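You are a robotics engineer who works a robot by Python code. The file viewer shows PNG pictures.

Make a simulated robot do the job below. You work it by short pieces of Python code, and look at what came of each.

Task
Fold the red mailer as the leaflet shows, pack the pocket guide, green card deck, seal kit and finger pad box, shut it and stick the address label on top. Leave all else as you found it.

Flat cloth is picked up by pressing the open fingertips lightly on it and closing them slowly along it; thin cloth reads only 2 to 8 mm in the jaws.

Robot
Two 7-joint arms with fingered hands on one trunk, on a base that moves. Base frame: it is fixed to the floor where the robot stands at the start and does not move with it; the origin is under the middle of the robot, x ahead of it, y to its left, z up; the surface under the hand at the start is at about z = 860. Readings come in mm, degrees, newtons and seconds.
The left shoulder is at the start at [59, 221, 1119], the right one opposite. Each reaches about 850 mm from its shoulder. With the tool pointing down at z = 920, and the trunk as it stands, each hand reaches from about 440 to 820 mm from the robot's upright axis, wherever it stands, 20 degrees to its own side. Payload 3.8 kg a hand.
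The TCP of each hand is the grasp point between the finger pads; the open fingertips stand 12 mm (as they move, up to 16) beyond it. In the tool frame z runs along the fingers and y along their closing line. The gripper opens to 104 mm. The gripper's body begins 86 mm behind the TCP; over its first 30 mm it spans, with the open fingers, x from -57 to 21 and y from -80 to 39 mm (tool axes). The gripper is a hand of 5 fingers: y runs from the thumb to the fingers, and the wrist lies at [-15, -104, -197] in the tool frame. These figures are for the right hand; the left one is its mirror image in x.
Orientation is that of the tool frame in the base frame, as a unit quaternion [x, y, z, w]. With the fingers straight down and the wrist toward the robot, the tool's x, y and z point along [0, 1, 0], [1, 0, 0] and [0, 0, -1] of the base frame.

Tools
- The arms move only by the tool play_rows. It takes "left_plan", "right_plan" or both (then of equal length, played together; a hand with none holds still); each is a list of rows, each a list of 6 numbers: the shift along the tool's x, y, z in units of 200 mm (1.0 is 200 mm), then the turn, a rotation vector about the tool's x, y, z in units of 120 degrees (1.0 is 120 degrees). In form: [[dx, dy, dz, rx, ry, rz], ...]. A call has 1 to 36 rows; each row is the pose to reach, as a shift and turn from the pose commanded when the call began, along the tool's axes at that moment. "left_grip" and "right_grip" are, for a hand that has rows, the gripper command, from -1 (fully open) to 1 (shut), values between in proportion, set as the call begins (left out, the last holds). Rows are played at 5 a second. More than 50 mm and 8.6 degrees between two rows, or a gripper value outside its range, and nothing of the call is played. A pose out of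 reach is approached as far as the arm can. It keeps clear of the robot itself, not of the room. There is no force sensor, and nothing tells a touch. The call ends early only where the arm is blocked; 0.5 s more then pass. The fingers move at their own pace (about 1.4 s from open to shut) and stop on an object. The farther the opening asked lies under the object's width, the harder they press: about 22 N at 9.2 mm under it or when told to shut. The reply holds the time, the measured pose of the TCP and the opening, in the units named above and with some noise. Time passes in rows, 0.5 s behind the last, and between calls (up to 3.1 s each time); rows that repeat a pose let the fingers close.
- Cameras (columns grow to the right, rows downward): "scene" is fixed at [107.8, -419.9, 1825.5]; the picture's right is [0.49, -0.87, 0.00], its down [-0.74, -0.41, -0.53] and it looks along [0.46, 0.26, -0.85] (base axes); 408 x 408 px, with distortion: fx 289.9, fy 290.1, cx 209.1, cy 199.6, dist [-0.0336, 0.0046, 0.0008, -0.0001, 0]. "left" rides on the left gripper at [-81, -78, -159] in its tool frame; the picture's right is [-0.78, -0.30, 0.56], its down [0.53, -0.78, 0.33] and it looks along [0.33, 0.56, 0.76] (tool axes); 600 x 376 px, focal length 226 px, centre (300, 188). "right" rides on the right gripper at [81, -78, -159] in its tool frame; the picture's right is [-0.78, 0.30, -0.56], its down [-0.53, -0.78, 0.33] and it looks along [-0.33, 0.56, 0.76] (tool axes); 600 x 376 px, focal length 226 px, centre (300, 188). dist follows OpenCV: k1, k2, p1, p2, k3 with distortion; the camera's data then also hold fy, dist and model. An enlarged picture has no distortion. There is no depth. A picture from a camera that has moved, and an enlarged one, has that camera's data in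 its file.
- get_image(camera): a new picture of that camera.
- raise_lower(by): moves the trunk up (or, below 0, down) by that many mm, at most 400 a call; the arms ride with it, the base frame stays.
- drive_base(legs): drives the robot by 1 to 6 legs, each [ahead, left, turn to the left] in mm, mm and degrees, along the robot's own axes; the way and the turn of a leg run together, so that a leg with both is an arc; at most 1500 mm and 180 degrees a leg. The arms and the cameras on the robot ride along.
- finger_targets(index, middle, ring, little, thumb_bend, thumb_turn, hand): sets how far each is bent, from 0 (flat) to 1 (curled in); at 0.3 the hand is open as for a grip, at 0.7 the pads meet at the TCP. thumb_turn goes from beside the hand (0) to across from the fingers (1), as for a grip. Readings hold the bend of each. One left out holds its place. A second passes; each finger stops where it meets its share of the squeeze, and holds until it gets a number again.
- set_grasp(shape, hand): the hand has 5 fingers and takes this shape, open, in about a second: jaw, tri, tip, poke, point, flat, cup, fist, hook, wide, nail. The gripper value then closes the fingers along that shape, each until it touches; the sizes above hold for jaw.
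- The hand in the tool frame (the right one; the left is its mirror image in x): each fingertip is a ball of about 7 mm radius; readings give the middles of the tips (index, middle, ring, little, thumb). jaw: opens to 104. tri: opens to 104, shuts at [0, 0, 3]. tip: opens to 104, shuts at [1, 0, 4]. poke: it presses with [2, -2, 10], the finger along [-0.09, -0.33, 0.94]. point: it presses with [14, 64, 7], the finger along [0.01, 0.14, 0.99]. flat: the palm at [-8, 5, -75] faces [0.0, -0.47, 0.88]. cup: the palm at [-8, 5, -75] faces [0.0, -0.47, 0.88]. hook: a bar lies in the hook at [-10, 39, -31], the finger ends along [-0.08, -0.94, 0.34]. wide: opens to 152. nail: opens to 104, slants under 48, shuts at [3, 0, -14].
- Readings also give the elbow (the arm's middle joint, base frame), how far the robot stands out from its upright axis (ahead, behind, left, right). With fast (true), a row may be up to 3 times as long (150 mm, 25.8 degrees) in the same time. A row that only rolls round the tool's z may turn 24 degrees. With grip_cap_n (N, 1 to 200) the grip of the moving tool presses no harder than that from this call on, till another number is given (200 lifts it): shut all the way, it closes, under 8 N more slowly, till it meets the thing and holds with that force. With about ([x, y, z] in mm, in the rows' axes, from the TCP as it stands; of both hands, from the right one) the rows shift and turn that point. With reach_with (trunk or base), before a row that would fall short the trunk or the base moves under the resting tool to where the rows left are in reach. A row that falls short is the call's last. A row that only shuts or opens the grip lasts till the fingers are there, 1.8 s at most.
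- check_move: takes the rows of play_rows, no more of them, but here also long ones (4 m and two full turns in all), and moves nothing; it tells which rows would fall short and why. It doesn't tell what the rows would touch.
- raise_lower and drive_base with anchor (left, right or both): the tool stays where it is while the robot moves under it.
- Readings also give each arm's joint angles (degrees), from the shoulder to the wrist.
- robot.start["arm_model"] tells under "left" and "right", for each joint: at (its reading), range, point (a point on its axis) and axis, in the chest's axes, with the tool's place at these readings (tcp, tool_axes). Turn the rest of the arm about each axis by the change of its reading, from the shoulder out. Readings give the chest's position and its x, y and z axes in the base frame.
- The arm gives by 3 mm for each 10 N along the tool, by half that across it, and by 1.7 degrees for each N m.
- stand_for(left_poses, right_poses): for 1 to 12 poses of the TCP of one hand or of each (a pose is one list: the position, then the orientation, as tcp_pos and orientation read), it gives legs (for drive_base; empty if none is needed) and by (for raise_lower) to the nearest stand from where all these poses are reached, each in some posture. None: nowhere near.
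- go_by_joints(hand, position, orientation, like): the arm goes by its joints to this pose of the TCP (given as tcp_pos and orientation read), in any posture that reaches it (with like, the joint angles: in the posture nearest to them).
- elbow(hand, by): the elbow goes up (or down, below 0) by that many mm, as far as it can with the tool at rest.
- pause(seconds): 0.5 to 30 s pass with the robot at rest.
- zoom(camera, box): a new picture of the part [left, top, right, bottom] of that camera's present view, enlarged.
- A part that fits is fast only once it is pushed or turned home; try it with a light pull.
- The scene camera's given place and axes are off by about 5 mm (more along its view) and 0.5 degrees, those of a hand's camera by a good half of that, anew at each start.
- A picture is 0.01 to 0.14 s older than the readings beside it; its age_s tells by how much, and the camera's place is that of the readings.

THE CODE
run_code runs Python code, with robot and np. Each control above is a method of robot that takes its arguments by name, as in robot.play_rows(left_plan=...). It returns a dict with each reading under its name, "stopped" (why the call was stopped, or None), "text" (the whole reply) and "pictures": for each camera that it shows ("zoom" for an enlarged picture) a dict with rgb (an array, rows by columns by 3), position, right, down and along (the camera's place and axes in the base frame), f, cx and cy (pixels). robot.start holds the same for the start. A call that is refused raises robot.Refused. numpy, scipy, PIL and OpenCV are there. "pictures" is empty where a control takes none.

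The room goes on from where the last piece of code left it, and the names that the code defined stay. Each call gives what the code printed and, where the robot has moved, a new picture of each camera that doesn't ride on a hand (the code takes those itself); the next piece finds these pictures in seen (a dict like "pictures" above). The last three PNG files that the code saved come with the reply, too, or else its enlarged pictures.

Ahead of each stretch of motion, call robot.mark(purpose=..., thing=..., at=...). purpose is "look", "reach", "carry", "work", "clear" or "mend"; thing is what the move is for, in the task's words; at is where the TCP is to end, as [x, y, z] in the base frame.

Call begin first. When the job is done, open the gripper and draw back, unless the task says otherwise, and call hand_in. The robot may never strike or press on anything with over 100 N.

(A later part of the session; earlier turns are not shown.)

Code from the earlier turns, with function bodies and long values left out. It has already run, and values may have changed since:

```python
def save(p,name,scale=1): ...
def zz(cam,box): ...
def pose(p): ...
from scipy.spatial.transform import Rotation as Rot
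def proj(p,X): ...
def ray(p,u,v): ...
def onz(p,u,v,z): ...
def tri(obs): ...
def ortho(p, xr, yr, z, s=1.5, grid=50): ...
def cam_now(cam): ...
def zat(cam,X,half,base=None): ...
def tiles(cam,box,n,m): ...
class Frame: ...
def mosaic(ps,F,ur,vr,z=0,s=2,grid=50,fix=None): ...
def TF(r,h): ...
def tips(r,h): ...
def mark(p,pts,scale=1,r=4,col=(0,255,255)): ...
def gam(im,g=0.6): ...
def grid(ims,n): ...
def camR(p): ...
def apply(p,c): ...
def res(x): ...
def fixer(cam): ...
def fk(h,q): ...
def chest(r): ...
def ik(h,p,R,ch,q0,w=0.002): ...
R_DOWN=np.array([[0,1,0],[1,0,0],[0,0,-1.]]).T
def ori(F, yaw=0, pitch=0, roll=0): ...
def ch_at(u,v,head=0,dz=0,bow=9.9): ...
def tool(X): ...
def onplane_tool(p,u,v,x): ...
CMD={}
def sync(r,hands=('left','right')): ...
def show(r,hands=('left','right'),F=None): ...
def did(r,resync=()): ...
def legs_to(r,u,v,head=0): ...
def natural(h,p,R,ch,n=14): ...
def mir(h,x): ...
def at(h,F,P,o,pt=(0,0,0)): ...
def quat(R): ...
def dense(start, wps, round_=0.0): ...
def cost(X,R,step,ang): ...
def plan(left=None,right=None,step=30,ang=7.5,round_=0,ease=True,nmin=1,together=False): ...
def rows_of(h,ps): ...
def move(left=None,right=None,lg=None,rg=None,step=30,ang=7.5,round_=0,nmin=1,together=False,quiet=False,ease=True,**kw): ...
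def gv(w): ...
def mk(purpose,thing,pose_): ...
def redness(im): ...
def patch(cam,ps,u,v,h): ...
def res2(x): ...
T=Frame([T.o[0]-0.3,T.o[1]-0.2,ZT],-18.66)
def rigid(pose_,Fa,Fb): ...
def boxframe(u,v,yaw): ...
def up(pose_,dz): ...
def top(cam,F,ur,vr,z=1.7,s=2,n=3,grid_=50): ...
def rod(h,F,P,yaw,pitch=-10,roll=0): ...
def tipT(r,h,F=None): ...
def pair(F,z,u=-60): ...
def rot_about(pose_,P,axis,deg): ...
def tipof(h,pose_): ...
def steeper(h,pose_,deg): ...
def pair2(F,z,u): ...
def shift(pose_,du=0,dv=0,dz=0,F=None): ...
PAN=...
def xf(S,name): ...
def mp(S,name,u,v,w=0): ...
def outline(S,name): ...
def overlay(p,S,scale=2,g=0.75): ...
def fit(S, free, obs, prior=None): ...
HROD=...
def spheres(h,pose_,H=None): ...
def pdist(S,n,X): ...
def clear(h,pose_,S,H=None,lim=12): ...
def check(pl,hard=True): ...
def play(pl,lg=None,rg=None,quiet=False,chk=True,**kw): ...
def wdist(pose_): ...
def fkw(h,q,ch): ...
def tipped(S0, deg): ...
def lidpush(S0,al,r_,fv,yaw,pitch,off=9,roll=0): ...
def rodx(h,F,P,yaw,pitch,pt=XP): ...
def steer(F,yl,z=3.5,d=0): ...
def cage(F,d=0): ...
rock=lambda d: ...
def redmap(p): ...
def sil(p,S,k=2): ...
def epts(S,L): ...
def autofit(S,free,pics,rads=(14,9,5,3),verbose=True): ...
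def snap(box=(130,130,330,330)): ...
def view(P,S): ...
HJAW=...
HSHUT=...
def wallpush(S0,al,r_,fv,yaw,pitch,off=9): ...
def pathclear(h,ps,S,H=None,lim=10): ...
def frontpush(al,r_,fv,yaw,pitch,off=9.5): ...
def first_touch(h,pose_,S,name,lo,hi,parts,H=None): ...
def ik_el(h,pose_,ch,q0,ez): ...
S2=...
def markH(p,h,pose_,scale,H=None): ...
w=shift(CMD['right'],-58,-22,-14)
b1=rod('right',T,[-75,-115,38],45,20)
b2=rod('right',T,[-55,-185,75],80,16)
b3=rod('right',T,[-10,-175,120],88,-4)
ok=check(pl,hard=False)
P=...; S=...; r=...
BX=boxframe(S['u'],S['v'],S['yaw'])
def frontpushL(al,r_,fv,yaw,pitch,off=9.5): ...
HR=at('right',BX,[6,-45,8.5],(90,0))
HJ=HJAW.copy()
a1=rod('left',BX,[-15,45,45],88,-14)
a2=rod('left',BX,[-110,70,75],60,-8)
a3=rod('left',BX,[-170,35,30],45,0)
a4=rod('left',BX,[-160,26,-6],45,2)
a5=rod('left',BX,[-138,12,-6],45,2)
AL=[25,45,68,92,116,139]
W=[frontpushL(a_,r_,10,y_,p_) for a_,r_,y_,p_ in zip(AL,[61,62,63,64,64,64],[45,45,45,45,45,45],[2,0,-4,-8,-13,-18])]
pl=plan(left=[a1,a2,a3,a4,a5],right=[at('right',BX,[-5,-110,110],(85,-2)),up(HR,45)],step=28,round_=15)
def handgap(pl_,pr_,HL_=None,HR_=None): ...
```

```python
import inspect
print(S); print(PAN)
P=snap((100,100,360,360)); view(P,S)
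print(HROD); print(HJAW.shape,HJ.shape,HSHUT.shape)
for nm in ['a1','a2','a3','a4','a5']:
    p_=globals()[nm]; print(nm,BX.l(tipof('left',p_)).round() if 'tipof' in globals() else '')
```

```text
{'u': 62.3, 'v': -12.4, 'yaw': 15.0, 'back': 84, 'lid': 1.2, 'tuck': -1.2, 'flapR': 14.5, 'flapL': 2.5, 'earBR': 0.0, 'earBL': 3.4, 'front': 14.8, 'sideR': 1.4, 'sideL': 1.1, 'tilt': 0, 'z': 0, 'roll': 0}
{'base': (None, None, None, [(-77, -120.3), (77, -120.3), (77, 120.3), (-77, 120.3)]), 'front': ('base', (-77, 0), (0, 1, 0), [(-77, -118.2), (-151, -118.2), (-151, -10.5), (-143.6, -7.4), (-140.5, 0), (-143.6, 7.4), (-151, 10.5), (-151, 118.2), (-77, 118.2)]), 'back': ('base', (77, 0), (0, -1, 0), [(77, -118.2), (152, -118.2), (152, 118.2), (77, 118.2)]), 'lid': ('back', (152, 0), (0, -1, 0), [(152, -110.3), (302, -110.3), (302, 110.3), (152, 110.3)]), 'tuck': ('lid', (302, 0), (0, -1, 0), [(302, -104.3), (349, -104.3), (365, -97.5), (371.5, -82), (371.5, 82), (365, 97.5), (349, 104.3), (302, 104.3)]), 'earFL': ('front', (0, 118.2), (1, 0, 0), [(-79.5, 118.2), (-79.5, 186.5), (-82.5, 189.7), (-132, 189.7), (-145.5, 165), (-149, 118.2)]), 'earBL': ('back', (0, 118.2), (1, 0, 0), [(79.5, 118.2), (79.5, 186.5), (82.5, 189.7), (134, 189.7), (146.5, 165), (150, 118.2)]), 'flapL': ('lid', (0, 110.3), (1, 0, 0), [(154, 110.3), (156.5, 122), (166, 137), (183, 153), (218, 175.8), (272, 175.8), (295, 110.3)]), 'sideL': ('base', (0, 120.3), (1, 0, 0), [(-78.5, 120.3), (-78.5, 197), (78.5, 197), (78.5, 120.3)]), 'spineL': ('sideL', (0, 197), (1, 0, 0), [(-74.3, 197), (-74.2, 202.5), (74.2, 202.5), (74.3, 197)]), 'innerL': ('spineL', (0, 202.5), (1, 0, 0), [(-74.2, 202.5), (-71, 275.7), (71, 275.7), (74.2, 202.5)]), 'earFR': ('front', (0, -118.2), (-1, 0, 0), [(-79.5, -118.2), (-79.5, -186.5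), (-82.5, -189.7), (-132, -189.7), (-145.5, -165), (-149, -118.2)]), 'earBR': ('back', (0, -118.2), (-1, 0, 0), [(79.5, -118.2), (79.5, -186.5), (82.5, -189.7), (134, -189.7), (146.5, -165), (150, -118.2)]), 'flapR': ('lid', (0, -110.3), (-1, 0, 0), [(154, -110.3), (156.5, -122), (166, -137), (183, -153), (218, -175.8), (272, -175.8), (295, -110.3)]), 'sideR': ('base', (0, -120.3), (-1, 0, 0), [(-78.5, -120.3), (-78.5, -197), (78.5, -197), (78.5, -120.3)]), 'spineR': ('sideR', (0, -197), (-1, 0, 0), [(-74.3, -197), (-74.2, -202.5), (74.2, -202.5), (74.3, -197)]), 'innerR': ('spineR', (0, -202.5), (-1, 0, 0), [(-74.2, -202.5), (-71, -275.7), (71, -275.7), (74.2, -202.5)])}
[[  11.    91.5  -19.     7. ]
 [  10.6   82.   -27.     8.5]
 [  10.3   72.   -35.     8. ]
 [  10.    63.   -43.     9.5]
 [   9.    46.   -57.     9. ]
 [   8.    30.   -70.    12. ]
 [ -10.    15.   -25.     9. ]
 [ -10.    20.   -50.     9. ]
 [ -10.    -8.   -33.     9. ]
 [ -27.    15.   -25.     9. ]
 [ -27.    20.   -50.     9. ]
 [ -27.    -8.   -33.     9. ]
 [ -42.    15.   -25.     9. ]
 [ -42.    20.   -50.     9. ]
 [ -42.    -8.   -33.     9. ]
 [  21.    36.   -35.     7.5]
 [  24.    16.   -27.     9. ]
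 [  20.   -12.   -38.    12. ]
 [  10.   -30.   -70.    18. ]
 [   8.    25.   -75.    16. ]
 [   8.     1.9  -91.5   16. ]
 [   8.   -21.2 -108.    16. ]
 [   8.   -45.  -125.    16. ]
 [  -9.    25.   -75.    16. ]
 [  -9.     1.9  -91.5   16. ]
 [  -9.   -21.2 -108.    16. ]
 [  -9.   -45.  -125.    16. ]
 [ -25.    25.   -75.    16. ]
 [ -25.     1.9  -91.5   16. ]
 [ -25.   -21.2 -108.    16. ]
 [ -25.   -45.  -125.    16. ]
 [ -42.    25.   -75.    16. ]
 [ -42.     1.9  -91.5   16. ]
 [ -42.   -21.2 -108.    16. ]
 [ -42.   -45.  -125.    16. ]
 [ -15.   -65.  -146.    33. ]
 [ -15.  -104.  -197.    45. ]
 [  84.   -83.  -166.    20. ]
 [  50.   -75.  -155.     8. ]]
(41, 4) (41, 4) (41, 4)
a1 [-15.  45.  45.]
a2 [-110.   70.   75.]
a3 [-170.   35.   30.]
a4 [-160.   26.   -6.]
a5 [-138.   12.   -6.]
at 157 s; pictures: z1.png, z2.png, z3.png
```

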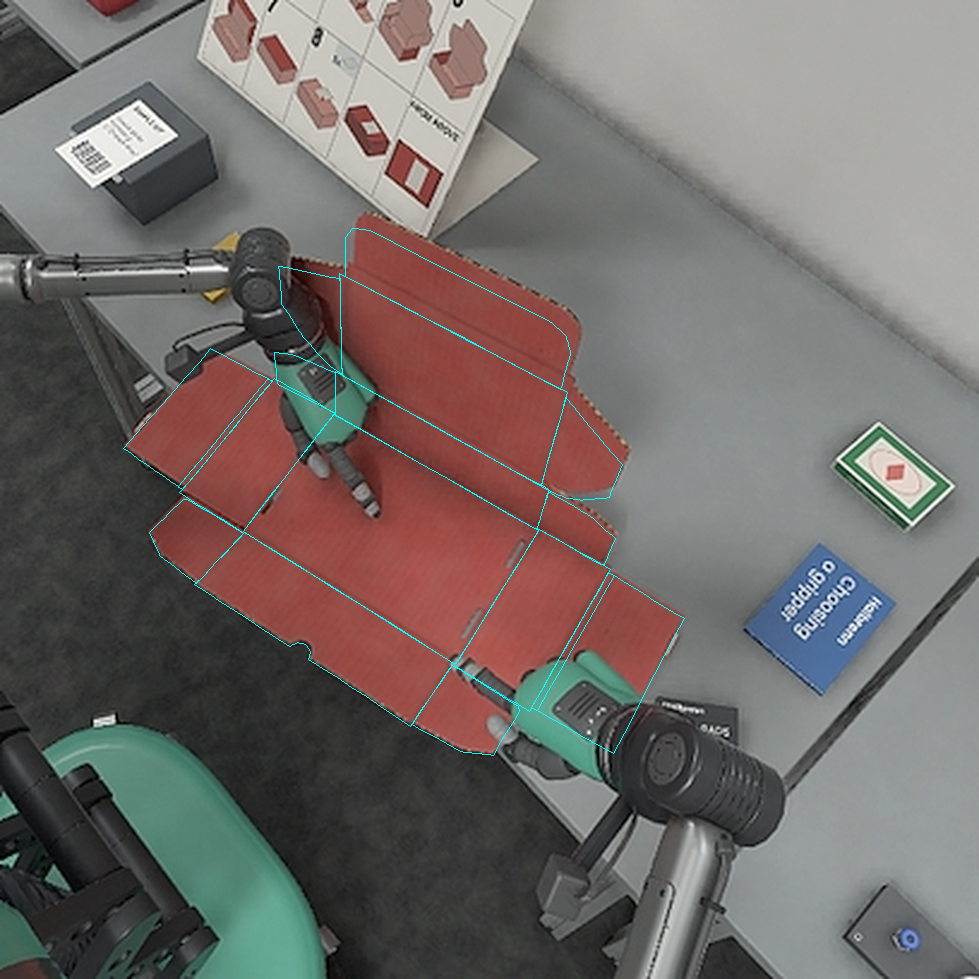

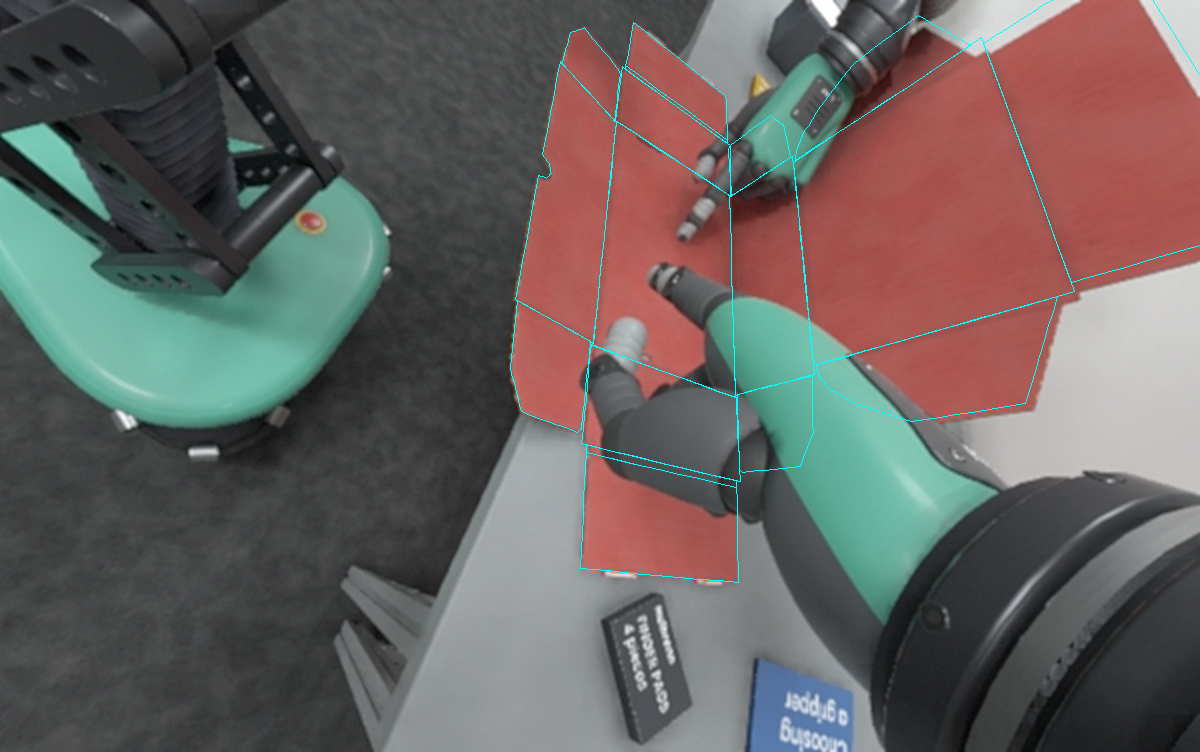

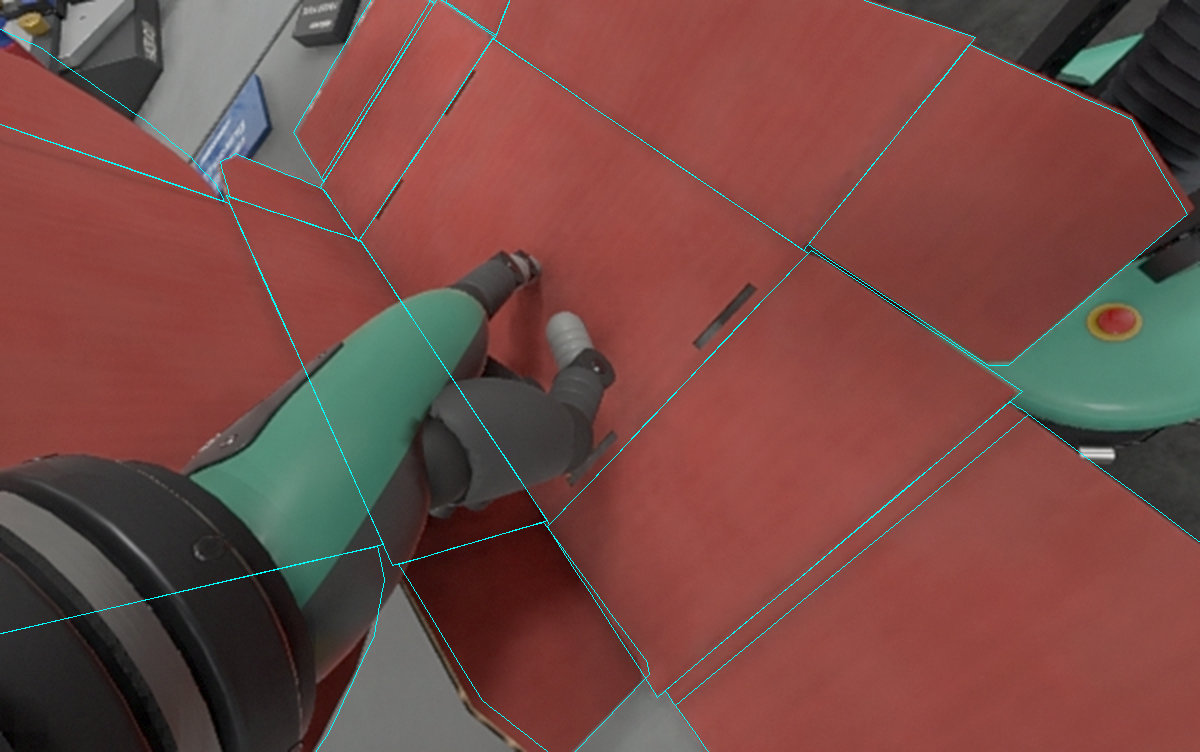

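```python
def ypr(F,R):
    M=F.R.T@R@R_DOWN.T
    y,x,p=Rot.from_matrix(M).as_euler('ZXY',degrees=True); return round(y,1),round(-p,1),round(x,1)
print('cur',BX.l(tipof('left',CMD['left'])).round(),ypr(BX,CMD['left'][1]), BX.l(CMD['right'][0]).round(),ypr(BX,CMD['right'][1]))
for nm in ['a1','a2','a3','a4','a5']:
    p_=globals()[nm]; print(nm,BX.l(tipof('left',p_)).round(),ypr(BX,p_[1]),clear('left',p_,S))
for p_ in W:
    print(BX.l(tipof('left',p_)).round(),ypr(BX,p_[1]),first_touch('left',p_,S,'front',0,160,('front','earFL','earFR')),handgap(p_,HR,HROD,HJ))
print(HJAW[:14]); print(HJ[:14])
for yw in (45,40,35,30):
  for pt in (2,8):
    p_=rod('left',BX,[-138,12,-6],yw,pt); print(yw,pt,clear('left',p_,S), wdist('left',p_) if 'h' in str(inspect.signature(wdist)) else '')
```

```text
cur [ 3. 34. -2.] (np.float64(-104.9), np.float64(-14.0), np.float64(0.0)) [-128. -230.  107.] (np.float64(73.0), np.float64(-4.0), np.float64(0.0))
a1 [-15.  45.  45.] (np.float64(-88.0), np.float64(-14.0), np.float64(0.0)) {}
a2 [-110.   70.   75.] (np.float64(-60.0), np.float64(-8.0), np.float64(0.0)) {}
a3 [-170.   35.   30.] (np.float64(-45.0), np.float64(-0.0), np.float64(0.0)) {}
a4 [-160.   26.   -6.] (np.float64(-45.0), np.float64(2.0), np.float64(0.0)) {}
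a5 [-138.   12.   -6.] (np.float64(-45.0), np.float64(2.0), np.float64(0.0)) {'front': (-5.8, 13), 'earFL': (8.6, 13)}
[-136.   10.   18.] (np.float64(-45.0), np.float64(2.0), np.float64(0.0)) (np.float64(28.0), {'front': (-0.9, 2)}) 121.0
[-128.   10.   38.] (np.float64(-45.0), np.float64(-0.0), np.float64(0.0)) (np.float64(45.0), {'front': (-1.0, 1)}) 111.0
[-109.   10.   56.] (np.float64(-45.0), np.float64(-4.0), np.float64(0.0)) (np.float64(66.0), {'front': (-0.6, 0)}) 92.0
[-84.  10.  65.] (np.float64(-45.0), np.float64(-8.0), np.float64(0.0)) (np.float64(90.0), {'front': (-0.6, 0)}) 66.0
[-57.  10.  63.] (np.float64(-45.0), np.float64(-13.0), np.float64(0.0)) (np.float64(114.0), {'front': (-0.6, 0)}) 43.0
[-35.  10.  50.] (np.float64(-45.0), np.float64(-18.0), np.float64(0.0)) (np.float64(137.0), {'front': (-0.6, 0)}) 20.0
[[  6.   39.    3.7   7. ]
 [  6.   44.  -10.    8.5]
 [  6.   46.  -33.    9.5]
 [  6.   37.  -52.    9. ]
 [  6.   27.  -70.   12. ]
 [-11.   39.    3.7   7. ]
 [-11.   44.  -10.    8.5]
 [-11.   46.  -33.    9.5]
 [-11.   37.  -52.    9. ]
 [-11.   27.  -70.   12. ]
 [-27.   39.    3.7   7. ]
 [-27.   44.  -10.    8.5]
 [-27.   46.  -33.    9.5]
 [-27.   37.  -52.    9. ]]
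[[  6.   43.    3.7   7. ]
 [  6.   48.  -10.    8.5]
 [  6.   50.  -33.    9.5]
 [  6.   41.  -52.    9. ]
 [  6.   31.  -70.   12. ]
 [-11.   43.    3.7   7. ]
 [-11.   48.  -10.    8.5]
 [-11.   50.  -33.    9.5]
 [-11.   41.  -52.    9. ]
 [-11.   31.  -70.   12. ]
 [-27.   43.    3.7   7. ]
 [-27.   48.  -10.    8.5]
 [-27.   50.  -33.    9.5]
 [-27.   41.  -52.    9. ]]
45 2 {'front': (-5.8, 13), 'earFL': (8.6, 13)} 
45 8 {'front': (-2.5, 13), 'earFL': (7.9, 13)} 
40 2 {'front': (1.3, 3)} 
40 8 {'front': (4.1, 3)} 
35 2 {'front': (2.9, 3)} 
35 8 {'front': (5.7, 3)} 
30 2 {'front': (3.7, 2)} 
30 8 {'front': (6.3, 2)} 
at 157 s; pictures: none, as the robot has not moved
```

```python
a3=rod('left',BX,[-170,35,30],40,0); a4=rod('left',BX,[-160,26,-6],38,4); a5=rod('left',BX,[-138,12,-6],38,4)
pl=plan(left=[a1,a2,a3,a4,a5],right=[at('right',BX,[-5,-110,110],(85,-2)),up(HR,45)],step=28,round_=15)
print(len(pl['left']),pathclear('left',pl['left'][2:],S),pathclear('right',pl['right'],S,HJ),min(handgap(a,b,HROD,HJ) for a,b in zip(pl['left'],pl['right'])))
mk('reach','mailer front wall',a5)
r=play(pl,rg=gv(70))
print({k:r[k] for k in r if 'bend' in k or 'fingertips' in k})
P=snap(); S=autofit(S,['u','v','yaw','back','front'],P); view(P,S)
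```

```text
16 {'front': (2.9, 3, 13)} {} 136.0
t 160.6 stopped None
left tcp [-152.6    9.5  -31.4] lag [-0.   0.8 -0.1] rot [ 0.  -0.1 -0. ] w 42.1 q [ 22.  39. -77. 130.  -9. -73.  61.]
right tcp [ 78.8 -55.   53.3] lag [-0.9 -0.7 -0.2] rot [ 0.1 -0.2  0.2] w 69.6 q [ 54.  22. -47.  68.  83. -87. -73.]
{'left_bend': [0.09, 1.0, 1.0, 1.0, 1.0, 0.84], 'left_fingertips': [[-8.5, 87.6, -16.2], [9.8, -7.3, -57.1], [23.7, -9.6, -61.7], [35.9, -9.9, -67.0], [-21.4, 35.4, -34.3]], 'right_bend': [0.43, 0.43, 0.44, 0.43, 0.43, 0.99], 'right_fingertips': [[6.4, 41.5, 4.1], [-10.4, 42.3, 3.7], [-26.8, 41.8, -0.3], [-43.0, 44.7, -13.5], [-0.2, -43.1, 2.0]]}
n 314 med 0.66 {'u': (61.9, 0.1), 'v': (-8.7, 0.2), 'yaw': (15.2, 0.0), 'back': (80.6, 0.1), 'front': (13.2, 0.2)}
at 161 s; pictures: scene, z1.png, z2.png, z3.png
```

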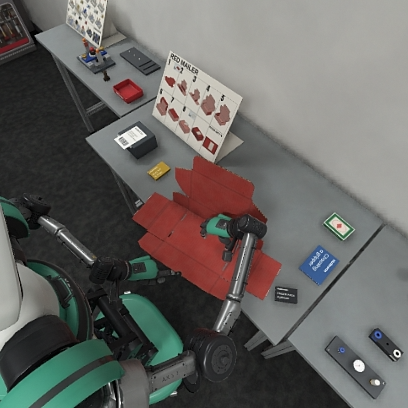

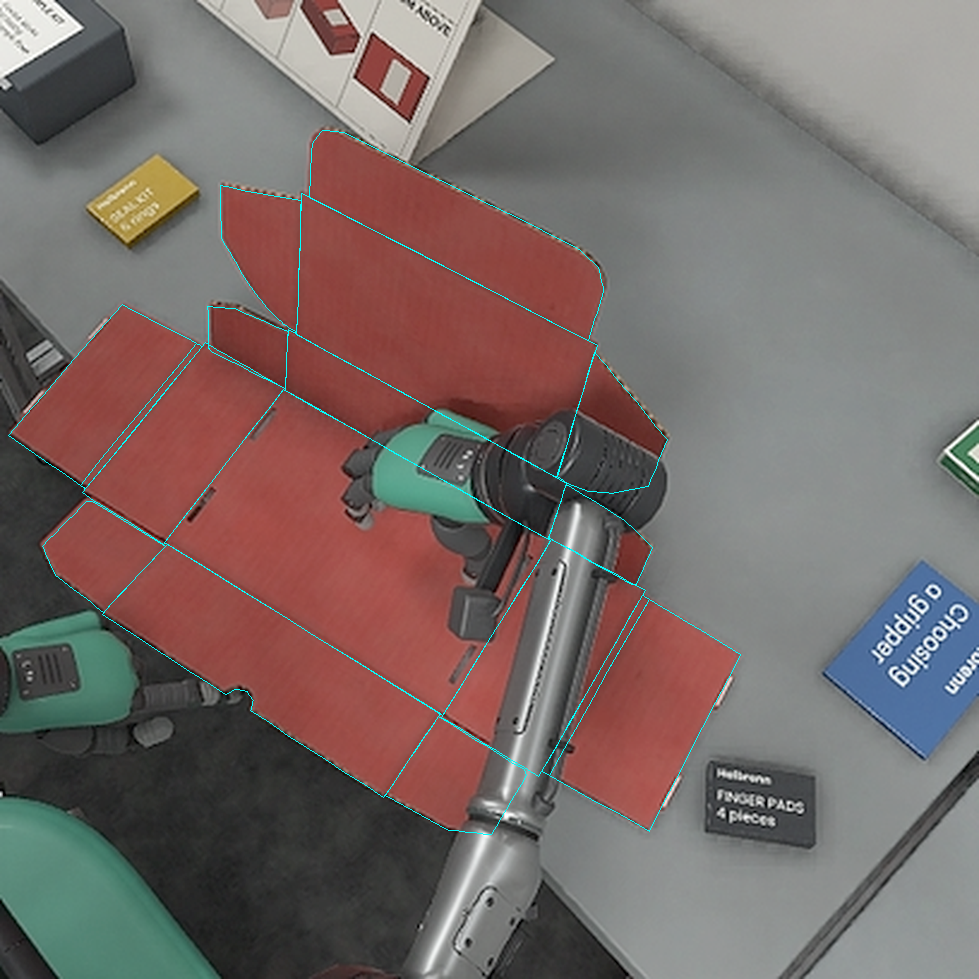

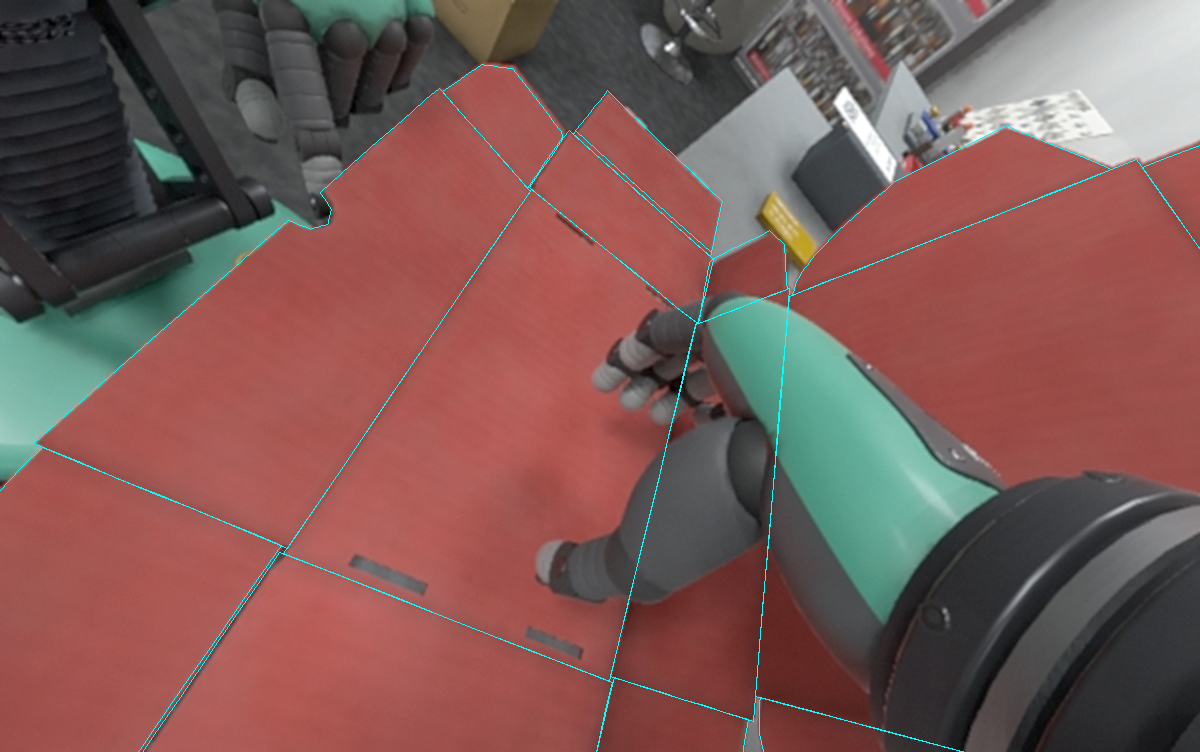

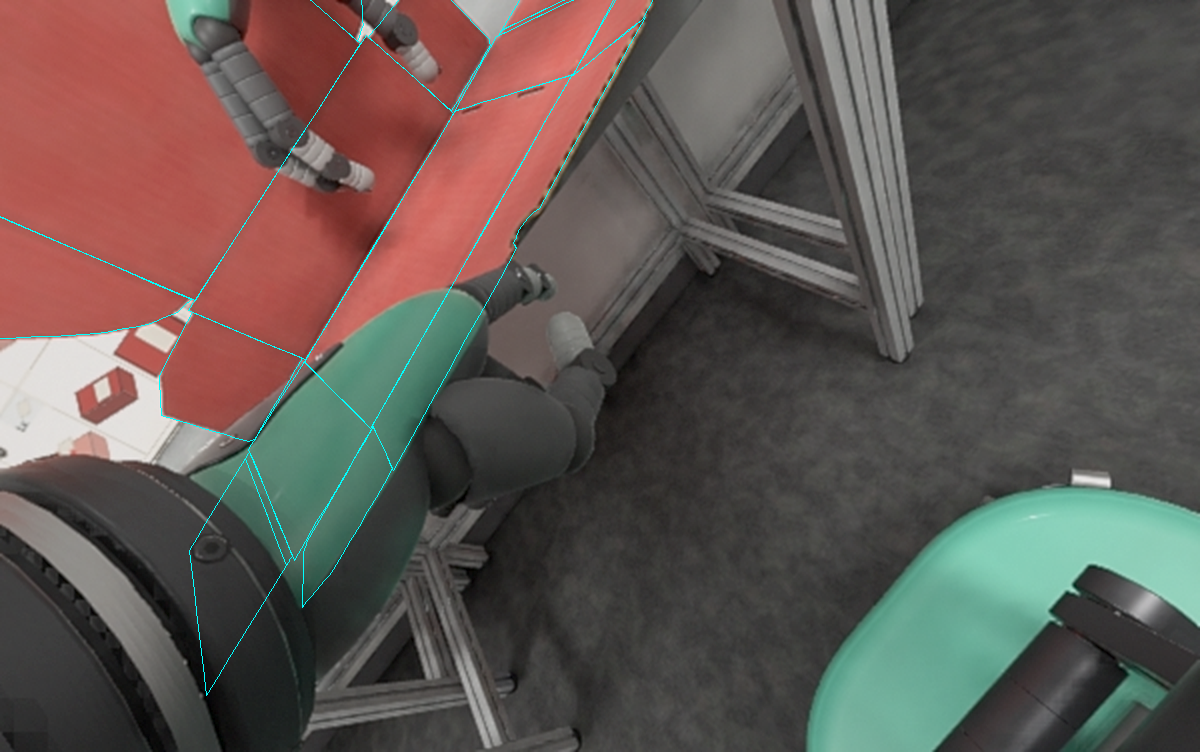

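```python
BX=boxframe(S['u'],S['v'],S['yaw'])
HR=at('right',BX,[8,-47,8.5],(90,0))
fv=22
W=[frontpushL(al,r_,fv,yw,pt) for al,r_,yw,pt in [(25,61,38,3),(45,62,42,0),(66,63,45,-4),(90,64,45,-8),(114,64,45,-13),(130,63,45,-16),(141,62,45,-18)]]
for p_ in W:
    print(BX.l(tipof('left',p_)).round(),first_touch('left',p_,S,'front',0,160,('front','earFL','earFR')),handgap(p_,HR,HROD,HJ),clear('left',p_,dict(S,front=170)).keys())
print(clear('right',HR,dict(S,front=138),HJ))
mk('work','mailer base (hold down)',HR)
r=move(right=[HR],step=22,quiet=True)
show(r,('right',)); print(T.l(tips(r,'right')).round(1))
```

```text
[-136.   22.   18.] (np.float64(27.0), {'front': (-1.0, 1)}) 124.0 dict_keys([])
[-128.   22.   38.] (np.float64(45.0), {'front': (-0.7, 1)}) 114.0 dict_keys([])
[-111.   22.   55.] (np.float64(64.0), {'front': (-0.6, 0)}) 99.0 dict_keys([])
[-86.  22.  65.] (np.float64(88.0), {'front': (-0.6, 0)}) 76.0 dict_keys([])
[-60.  22.  64.] (np.float64(112.0), {'front': (-0.6, 0)}) 52.0 dict_keys([])
[-44.  22.  56.] (np.float64(128.0), {'front': (-0.6, 0)}) 35.0 dict_keys([])
[-35.  22.  48.] (np.float64(139.0), {'front': (-0.5, 0)}) 25.0 dict_keys([])
{'base': (-4.6, 17), 'table': (-2.5, 17)}
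t 162.0 stopped None
right tcp [ 80.3 -51.6  14.2] lag [-1.7  0.4  5.7] rot [ 0.4 -0.4  0. ] w 69.3 q [ 52.  19. -48.  63.  81. -84. -78.]
[[ 64.5 -14.3  10.3]
 [ 79.6  -8.9  10.7]
 [ 95.2  -4.2  14.9]
 [110.2   2.   27.7]
 [ 92.4 -94.2  10.9]]
at 162 s; pictures: scene
```

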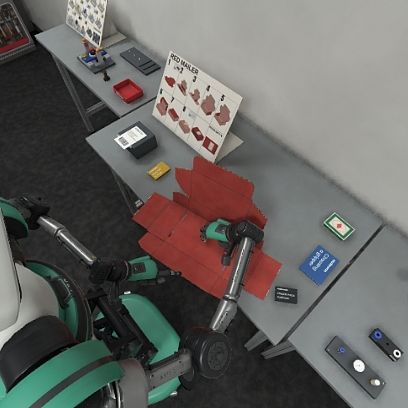

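```python
mk('work','mailer front wall',W[-1])
r=move(left=W[:5],step=16,round_=8)
print(r['left_bend'],BX.l(tips(r,'left'))[0].round(1))
P=snap(); S=autofit(dict(S,front=105),['u','v','yaw','front'],P,rads=(20,14,9,5,3)); view(P,S)
```

```text
t 164.5 stopped None
left tcp [-81.1  52.5  67.1] lag [-4.1 -0.4  1.5] rot [-0.1 -0.  -0.5] w 39.8 q [ 42.  38. -60. 126.  39. -88.  40.]
right tcp [ 81.3 -51.2  12.9] lag [-0.6  0.8  4.4] rot [ 0.2 -0.4 -0.1] w 68.5 q [ 53.  19. -48.  63.  81. -83. -78.]
[0.11, 1.0, 1.0, 1.0, 1.0, 0.84] [-69.6  27.6  60.8]
n 363 med 0.79 {'u': (65.7, 0.1), 'v': (-5.1, 0.2), 'yaw': (13.6, 0.0), 'front': (99.8, 0.5)}
at 165 s; pictures: scene, z1.png, z2.png, z3.png
```

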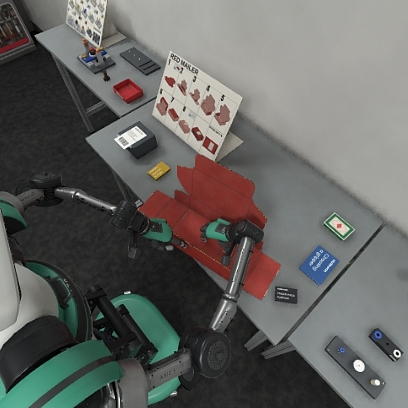

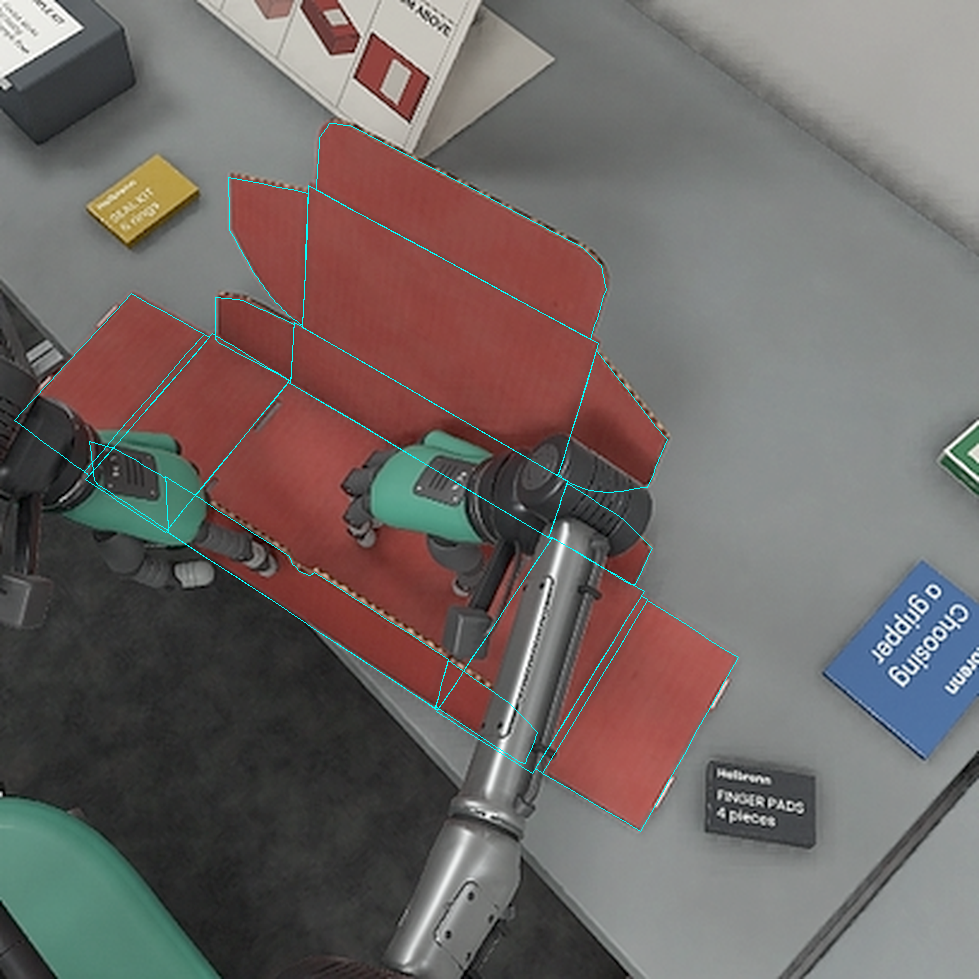

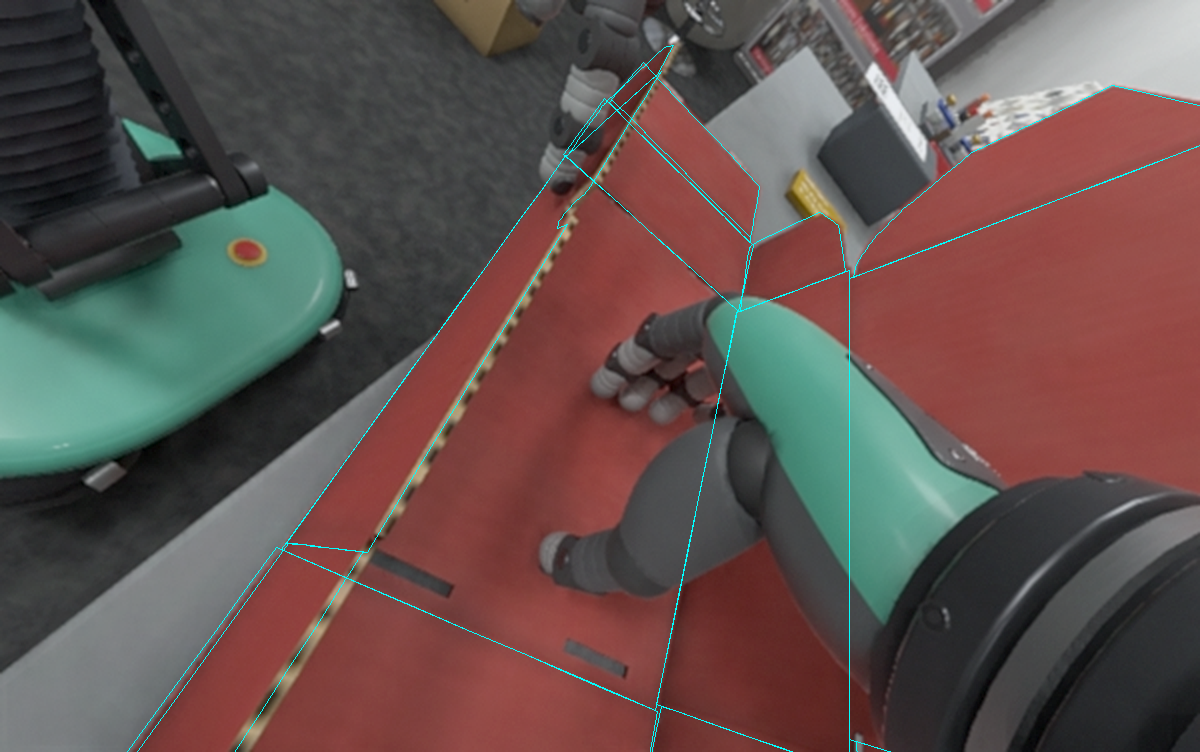

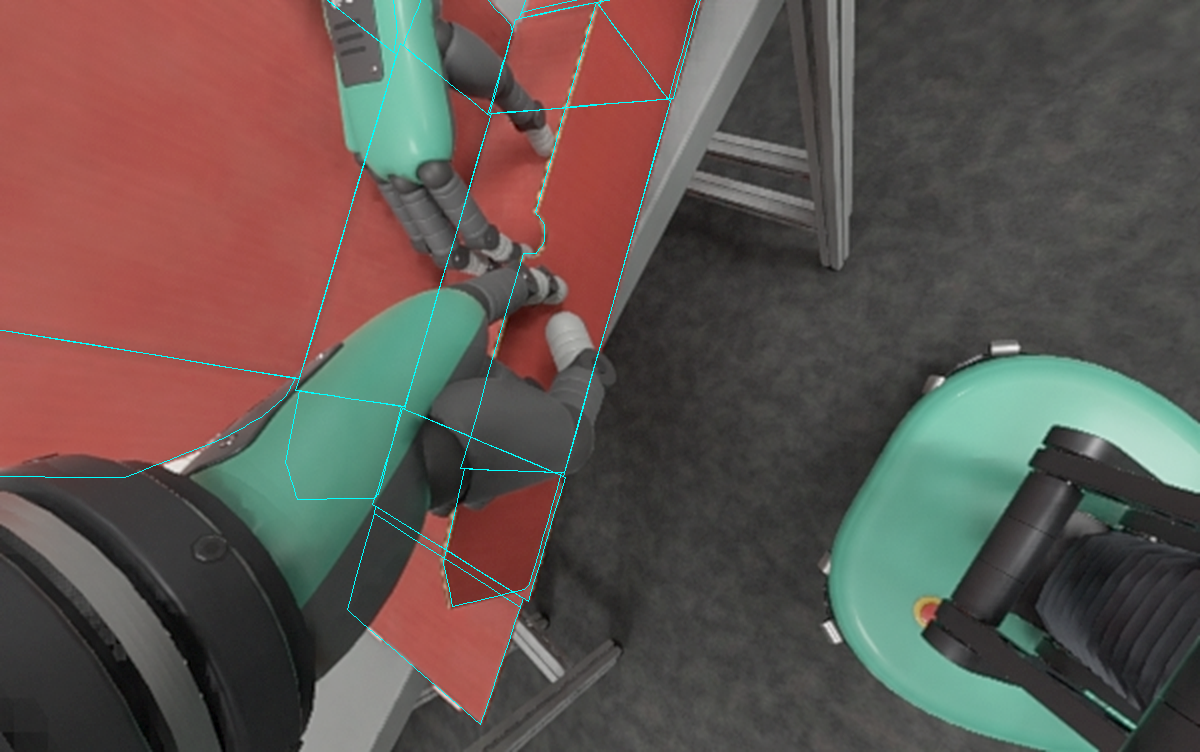

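```python
BX=boxframe(S['u'],S['v'],S['yaw'])
W2=[frontpushL(al,r_,fv,yw,pt) for al,r_,yw,pt in [(130,63,43,-16),(146,63,43,-19)]]
for p_ in W2: print(BX.l(tipof('left',p_)).round(),handgap(p_,CMD['right'],HROD,HJ))
print(clear('right',CMD['right'],dict(S,front=138),HJ))
mk('work','mailer front wall',W2[-1])
r=move(left=W2,step=14,round_=8)
print(r['left_bend'],BX.l(tips(r,'left'))[0].round(1))
P=snap(); S=autofit(dict(S,front=132),['u','v','yaw','front'],P,rads=(14,9,5,3)); view(P,S)
```

```text
[-44.  22.  56.] 32.0
[-30.  22.  44.] 19.0
{'base': (-4.6, 17), 'table': (-2.5, 17)}
t 165.8 stopped None
left tcp [-49.1  62.5  58.4] lag [-5.1 -1.8  2.3] rot [-0.5 -0.6 -1.2] w 39.8 q [ 45.  35. -59. 116.  45. -89.  33.]
right tcp [ 81.1 -50.9  12.8] lag [-0.9  1.1  4.3] rot [ 0.4 -0.4 -0.1] w 68.3 q [ 53.  19. -48.  63.  81. -83. -78.]
[0.1, 1.0, 1.0, 1.0, 1.0, 0.84] [-44.5  24.   45.1]
n 400 med 0.62 {'u': (66.1, 0.1), 'v': (-4.8, 0.2), 'yaw': (13.5, 0.0), 'front': (89.7, 0.2)}
at 166 s; pictures: scene, z1.png, z2.png, z3.png
```

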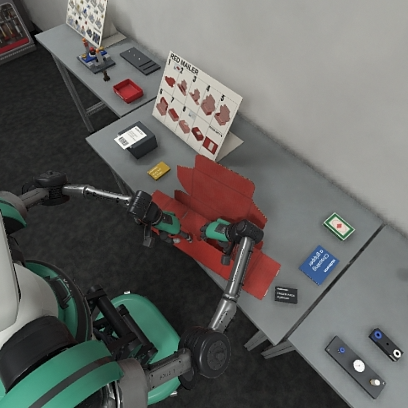

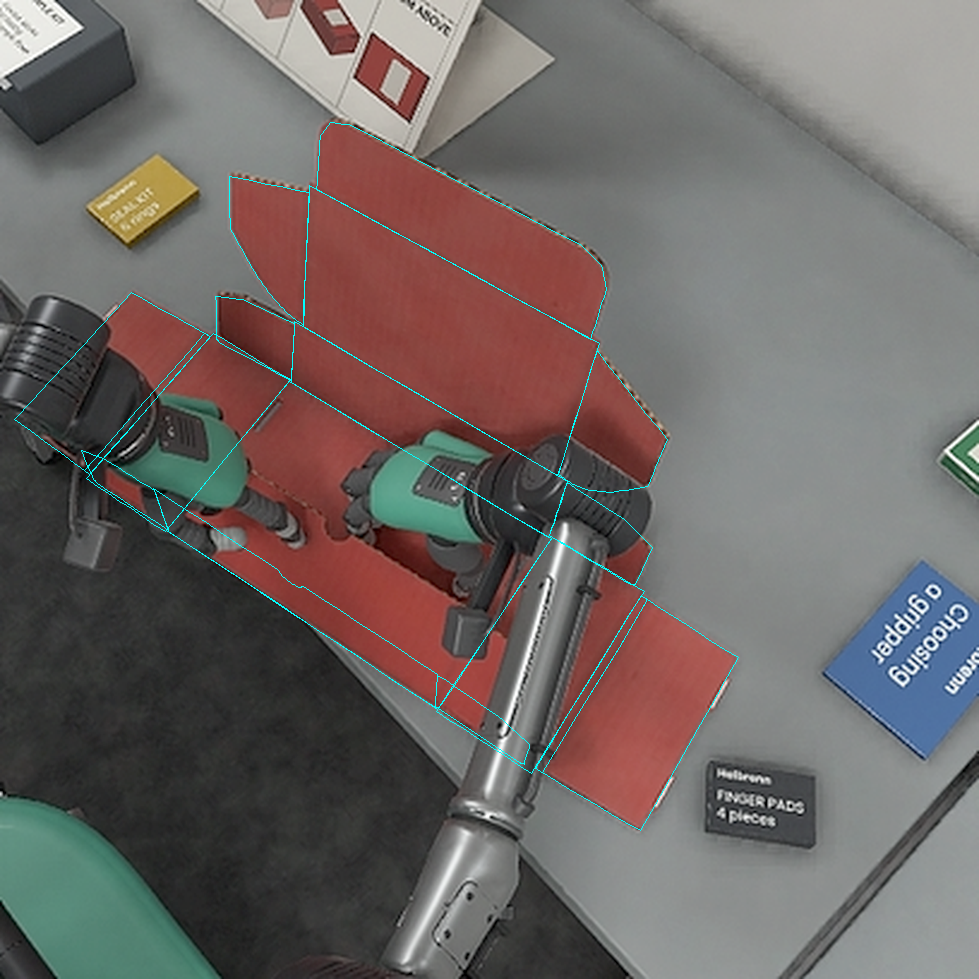

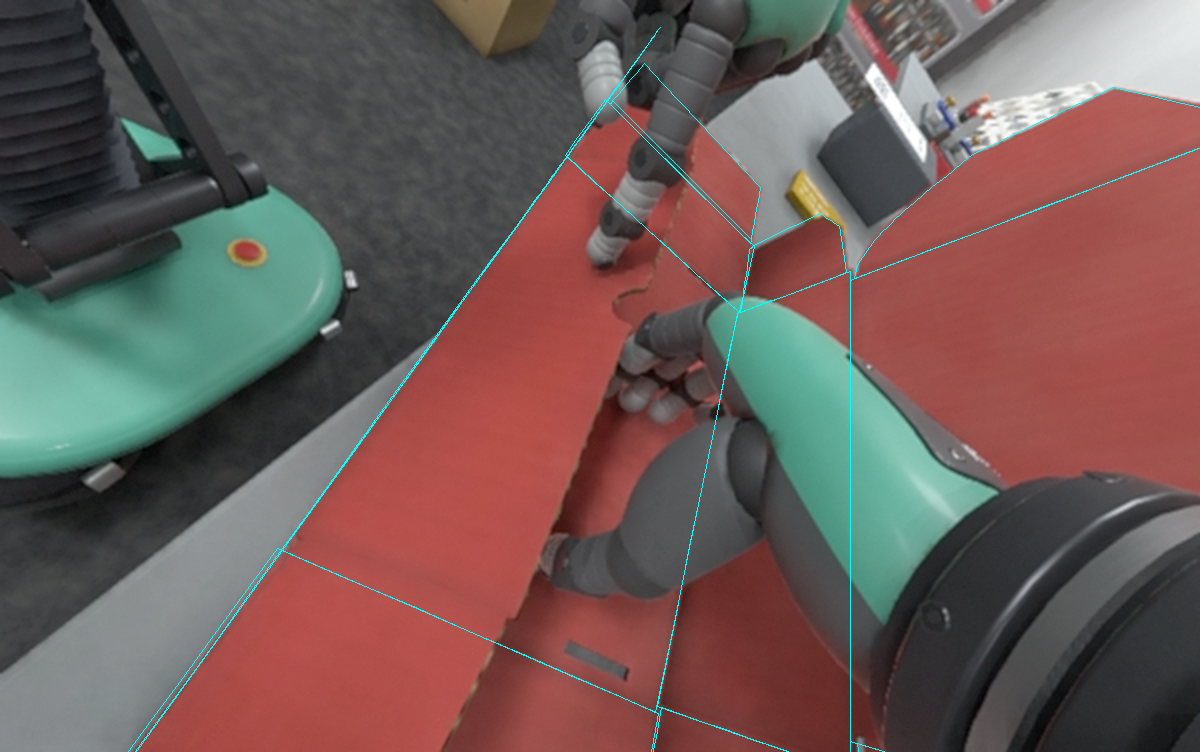

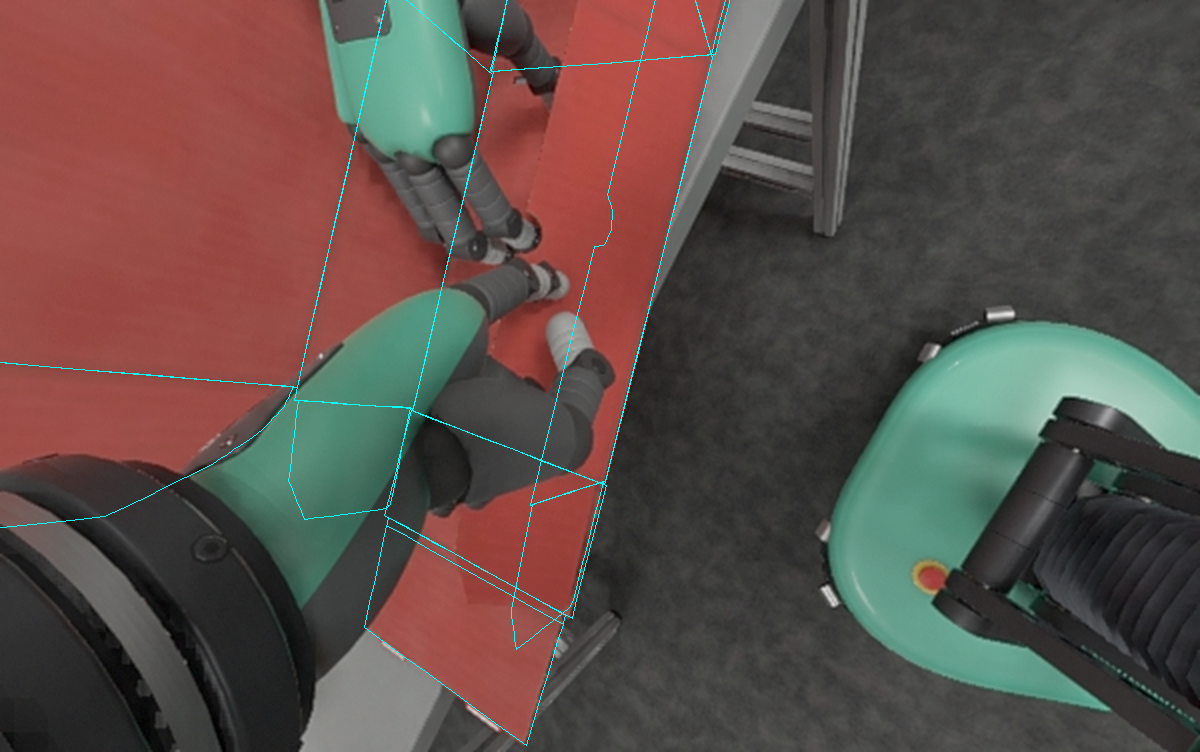

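```python
S['front']=135; view(P,S)
BX=boxframe(S['u'],S['v'],S['yaw'])
def earpush(h,name,al,r_,z,yaw,pitch,off=9.5,St=None):
    St=dict(St or S); St[name]=al
    su=-1 if name[3]=='F' else 1; sv=1 if name[4]=='L' else -1
    return rod(h,BX,BX.l(mp(St,name,su*(77+z),sv*(118.2+r_),-off)),yaw,pitch)
S1=dict(S,front=89)
EB=[earpush('left','earBL',al,r_,36,yw,pt,St=S1) for al,r_,yw,pt in [(-8,58,105,-22),(20,58,100,-22),(45,56,88,-22),(70,54,72,-22),(95,54,58,-22),(118,54,50,-22),(141,54,45,-24)]]
for p_,al in zip(EB,(-8,20,45,70,95,118,141)): print(al,BX.l(tipof('left',p_)).round(),clear('left',p_,dict(S1,earBL=max(al,3))),handgap(p_,CMD['right'],HROD,HJ))
b1=rod('left',BX,[-72,40,92],48,-18); b2=rod('left',BX,[-20,170,112],75,-20); b3=rod('left',BX,[85,215,85],100,-22); b4=rod('left',BX,[104,200,42],105,-22)
pl=plan(left=[b1,b2,b3,b4,EB[0]],step=38,round_=25)
print(len(pl['left']),pathclear('left',pl['left'][3:],S1),check(pl,False),check(plan(left=[b1,b2,b3,b4]+EB,step=38,round_=25),False))
```

```text
-8 [100. 174.  34.] {'earBL': (11.4, 1)} 170.0
20 [ 72. 176.  38.] {'earBL': (1.6, 0)} 163.0
45 [ 50. 165.  42.] {'earBL': (1.7, 0)} 148.0
70 [ 36. 146.  44.] {'earBL': (1.6, 0)} 128.0
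95 [ 29. 123.  46.] {'earBL': (1.6, 0)} 105.0
118 [ 31. 101.  45.] {'earBL': (1.6, 0)} 84.0
141 [42. 82. 43.] {'earBL': (1.7, 0)} 65.0
14 {} True True
at 166 s; pictures: scene, z1.png, z2.png, z3.png
```

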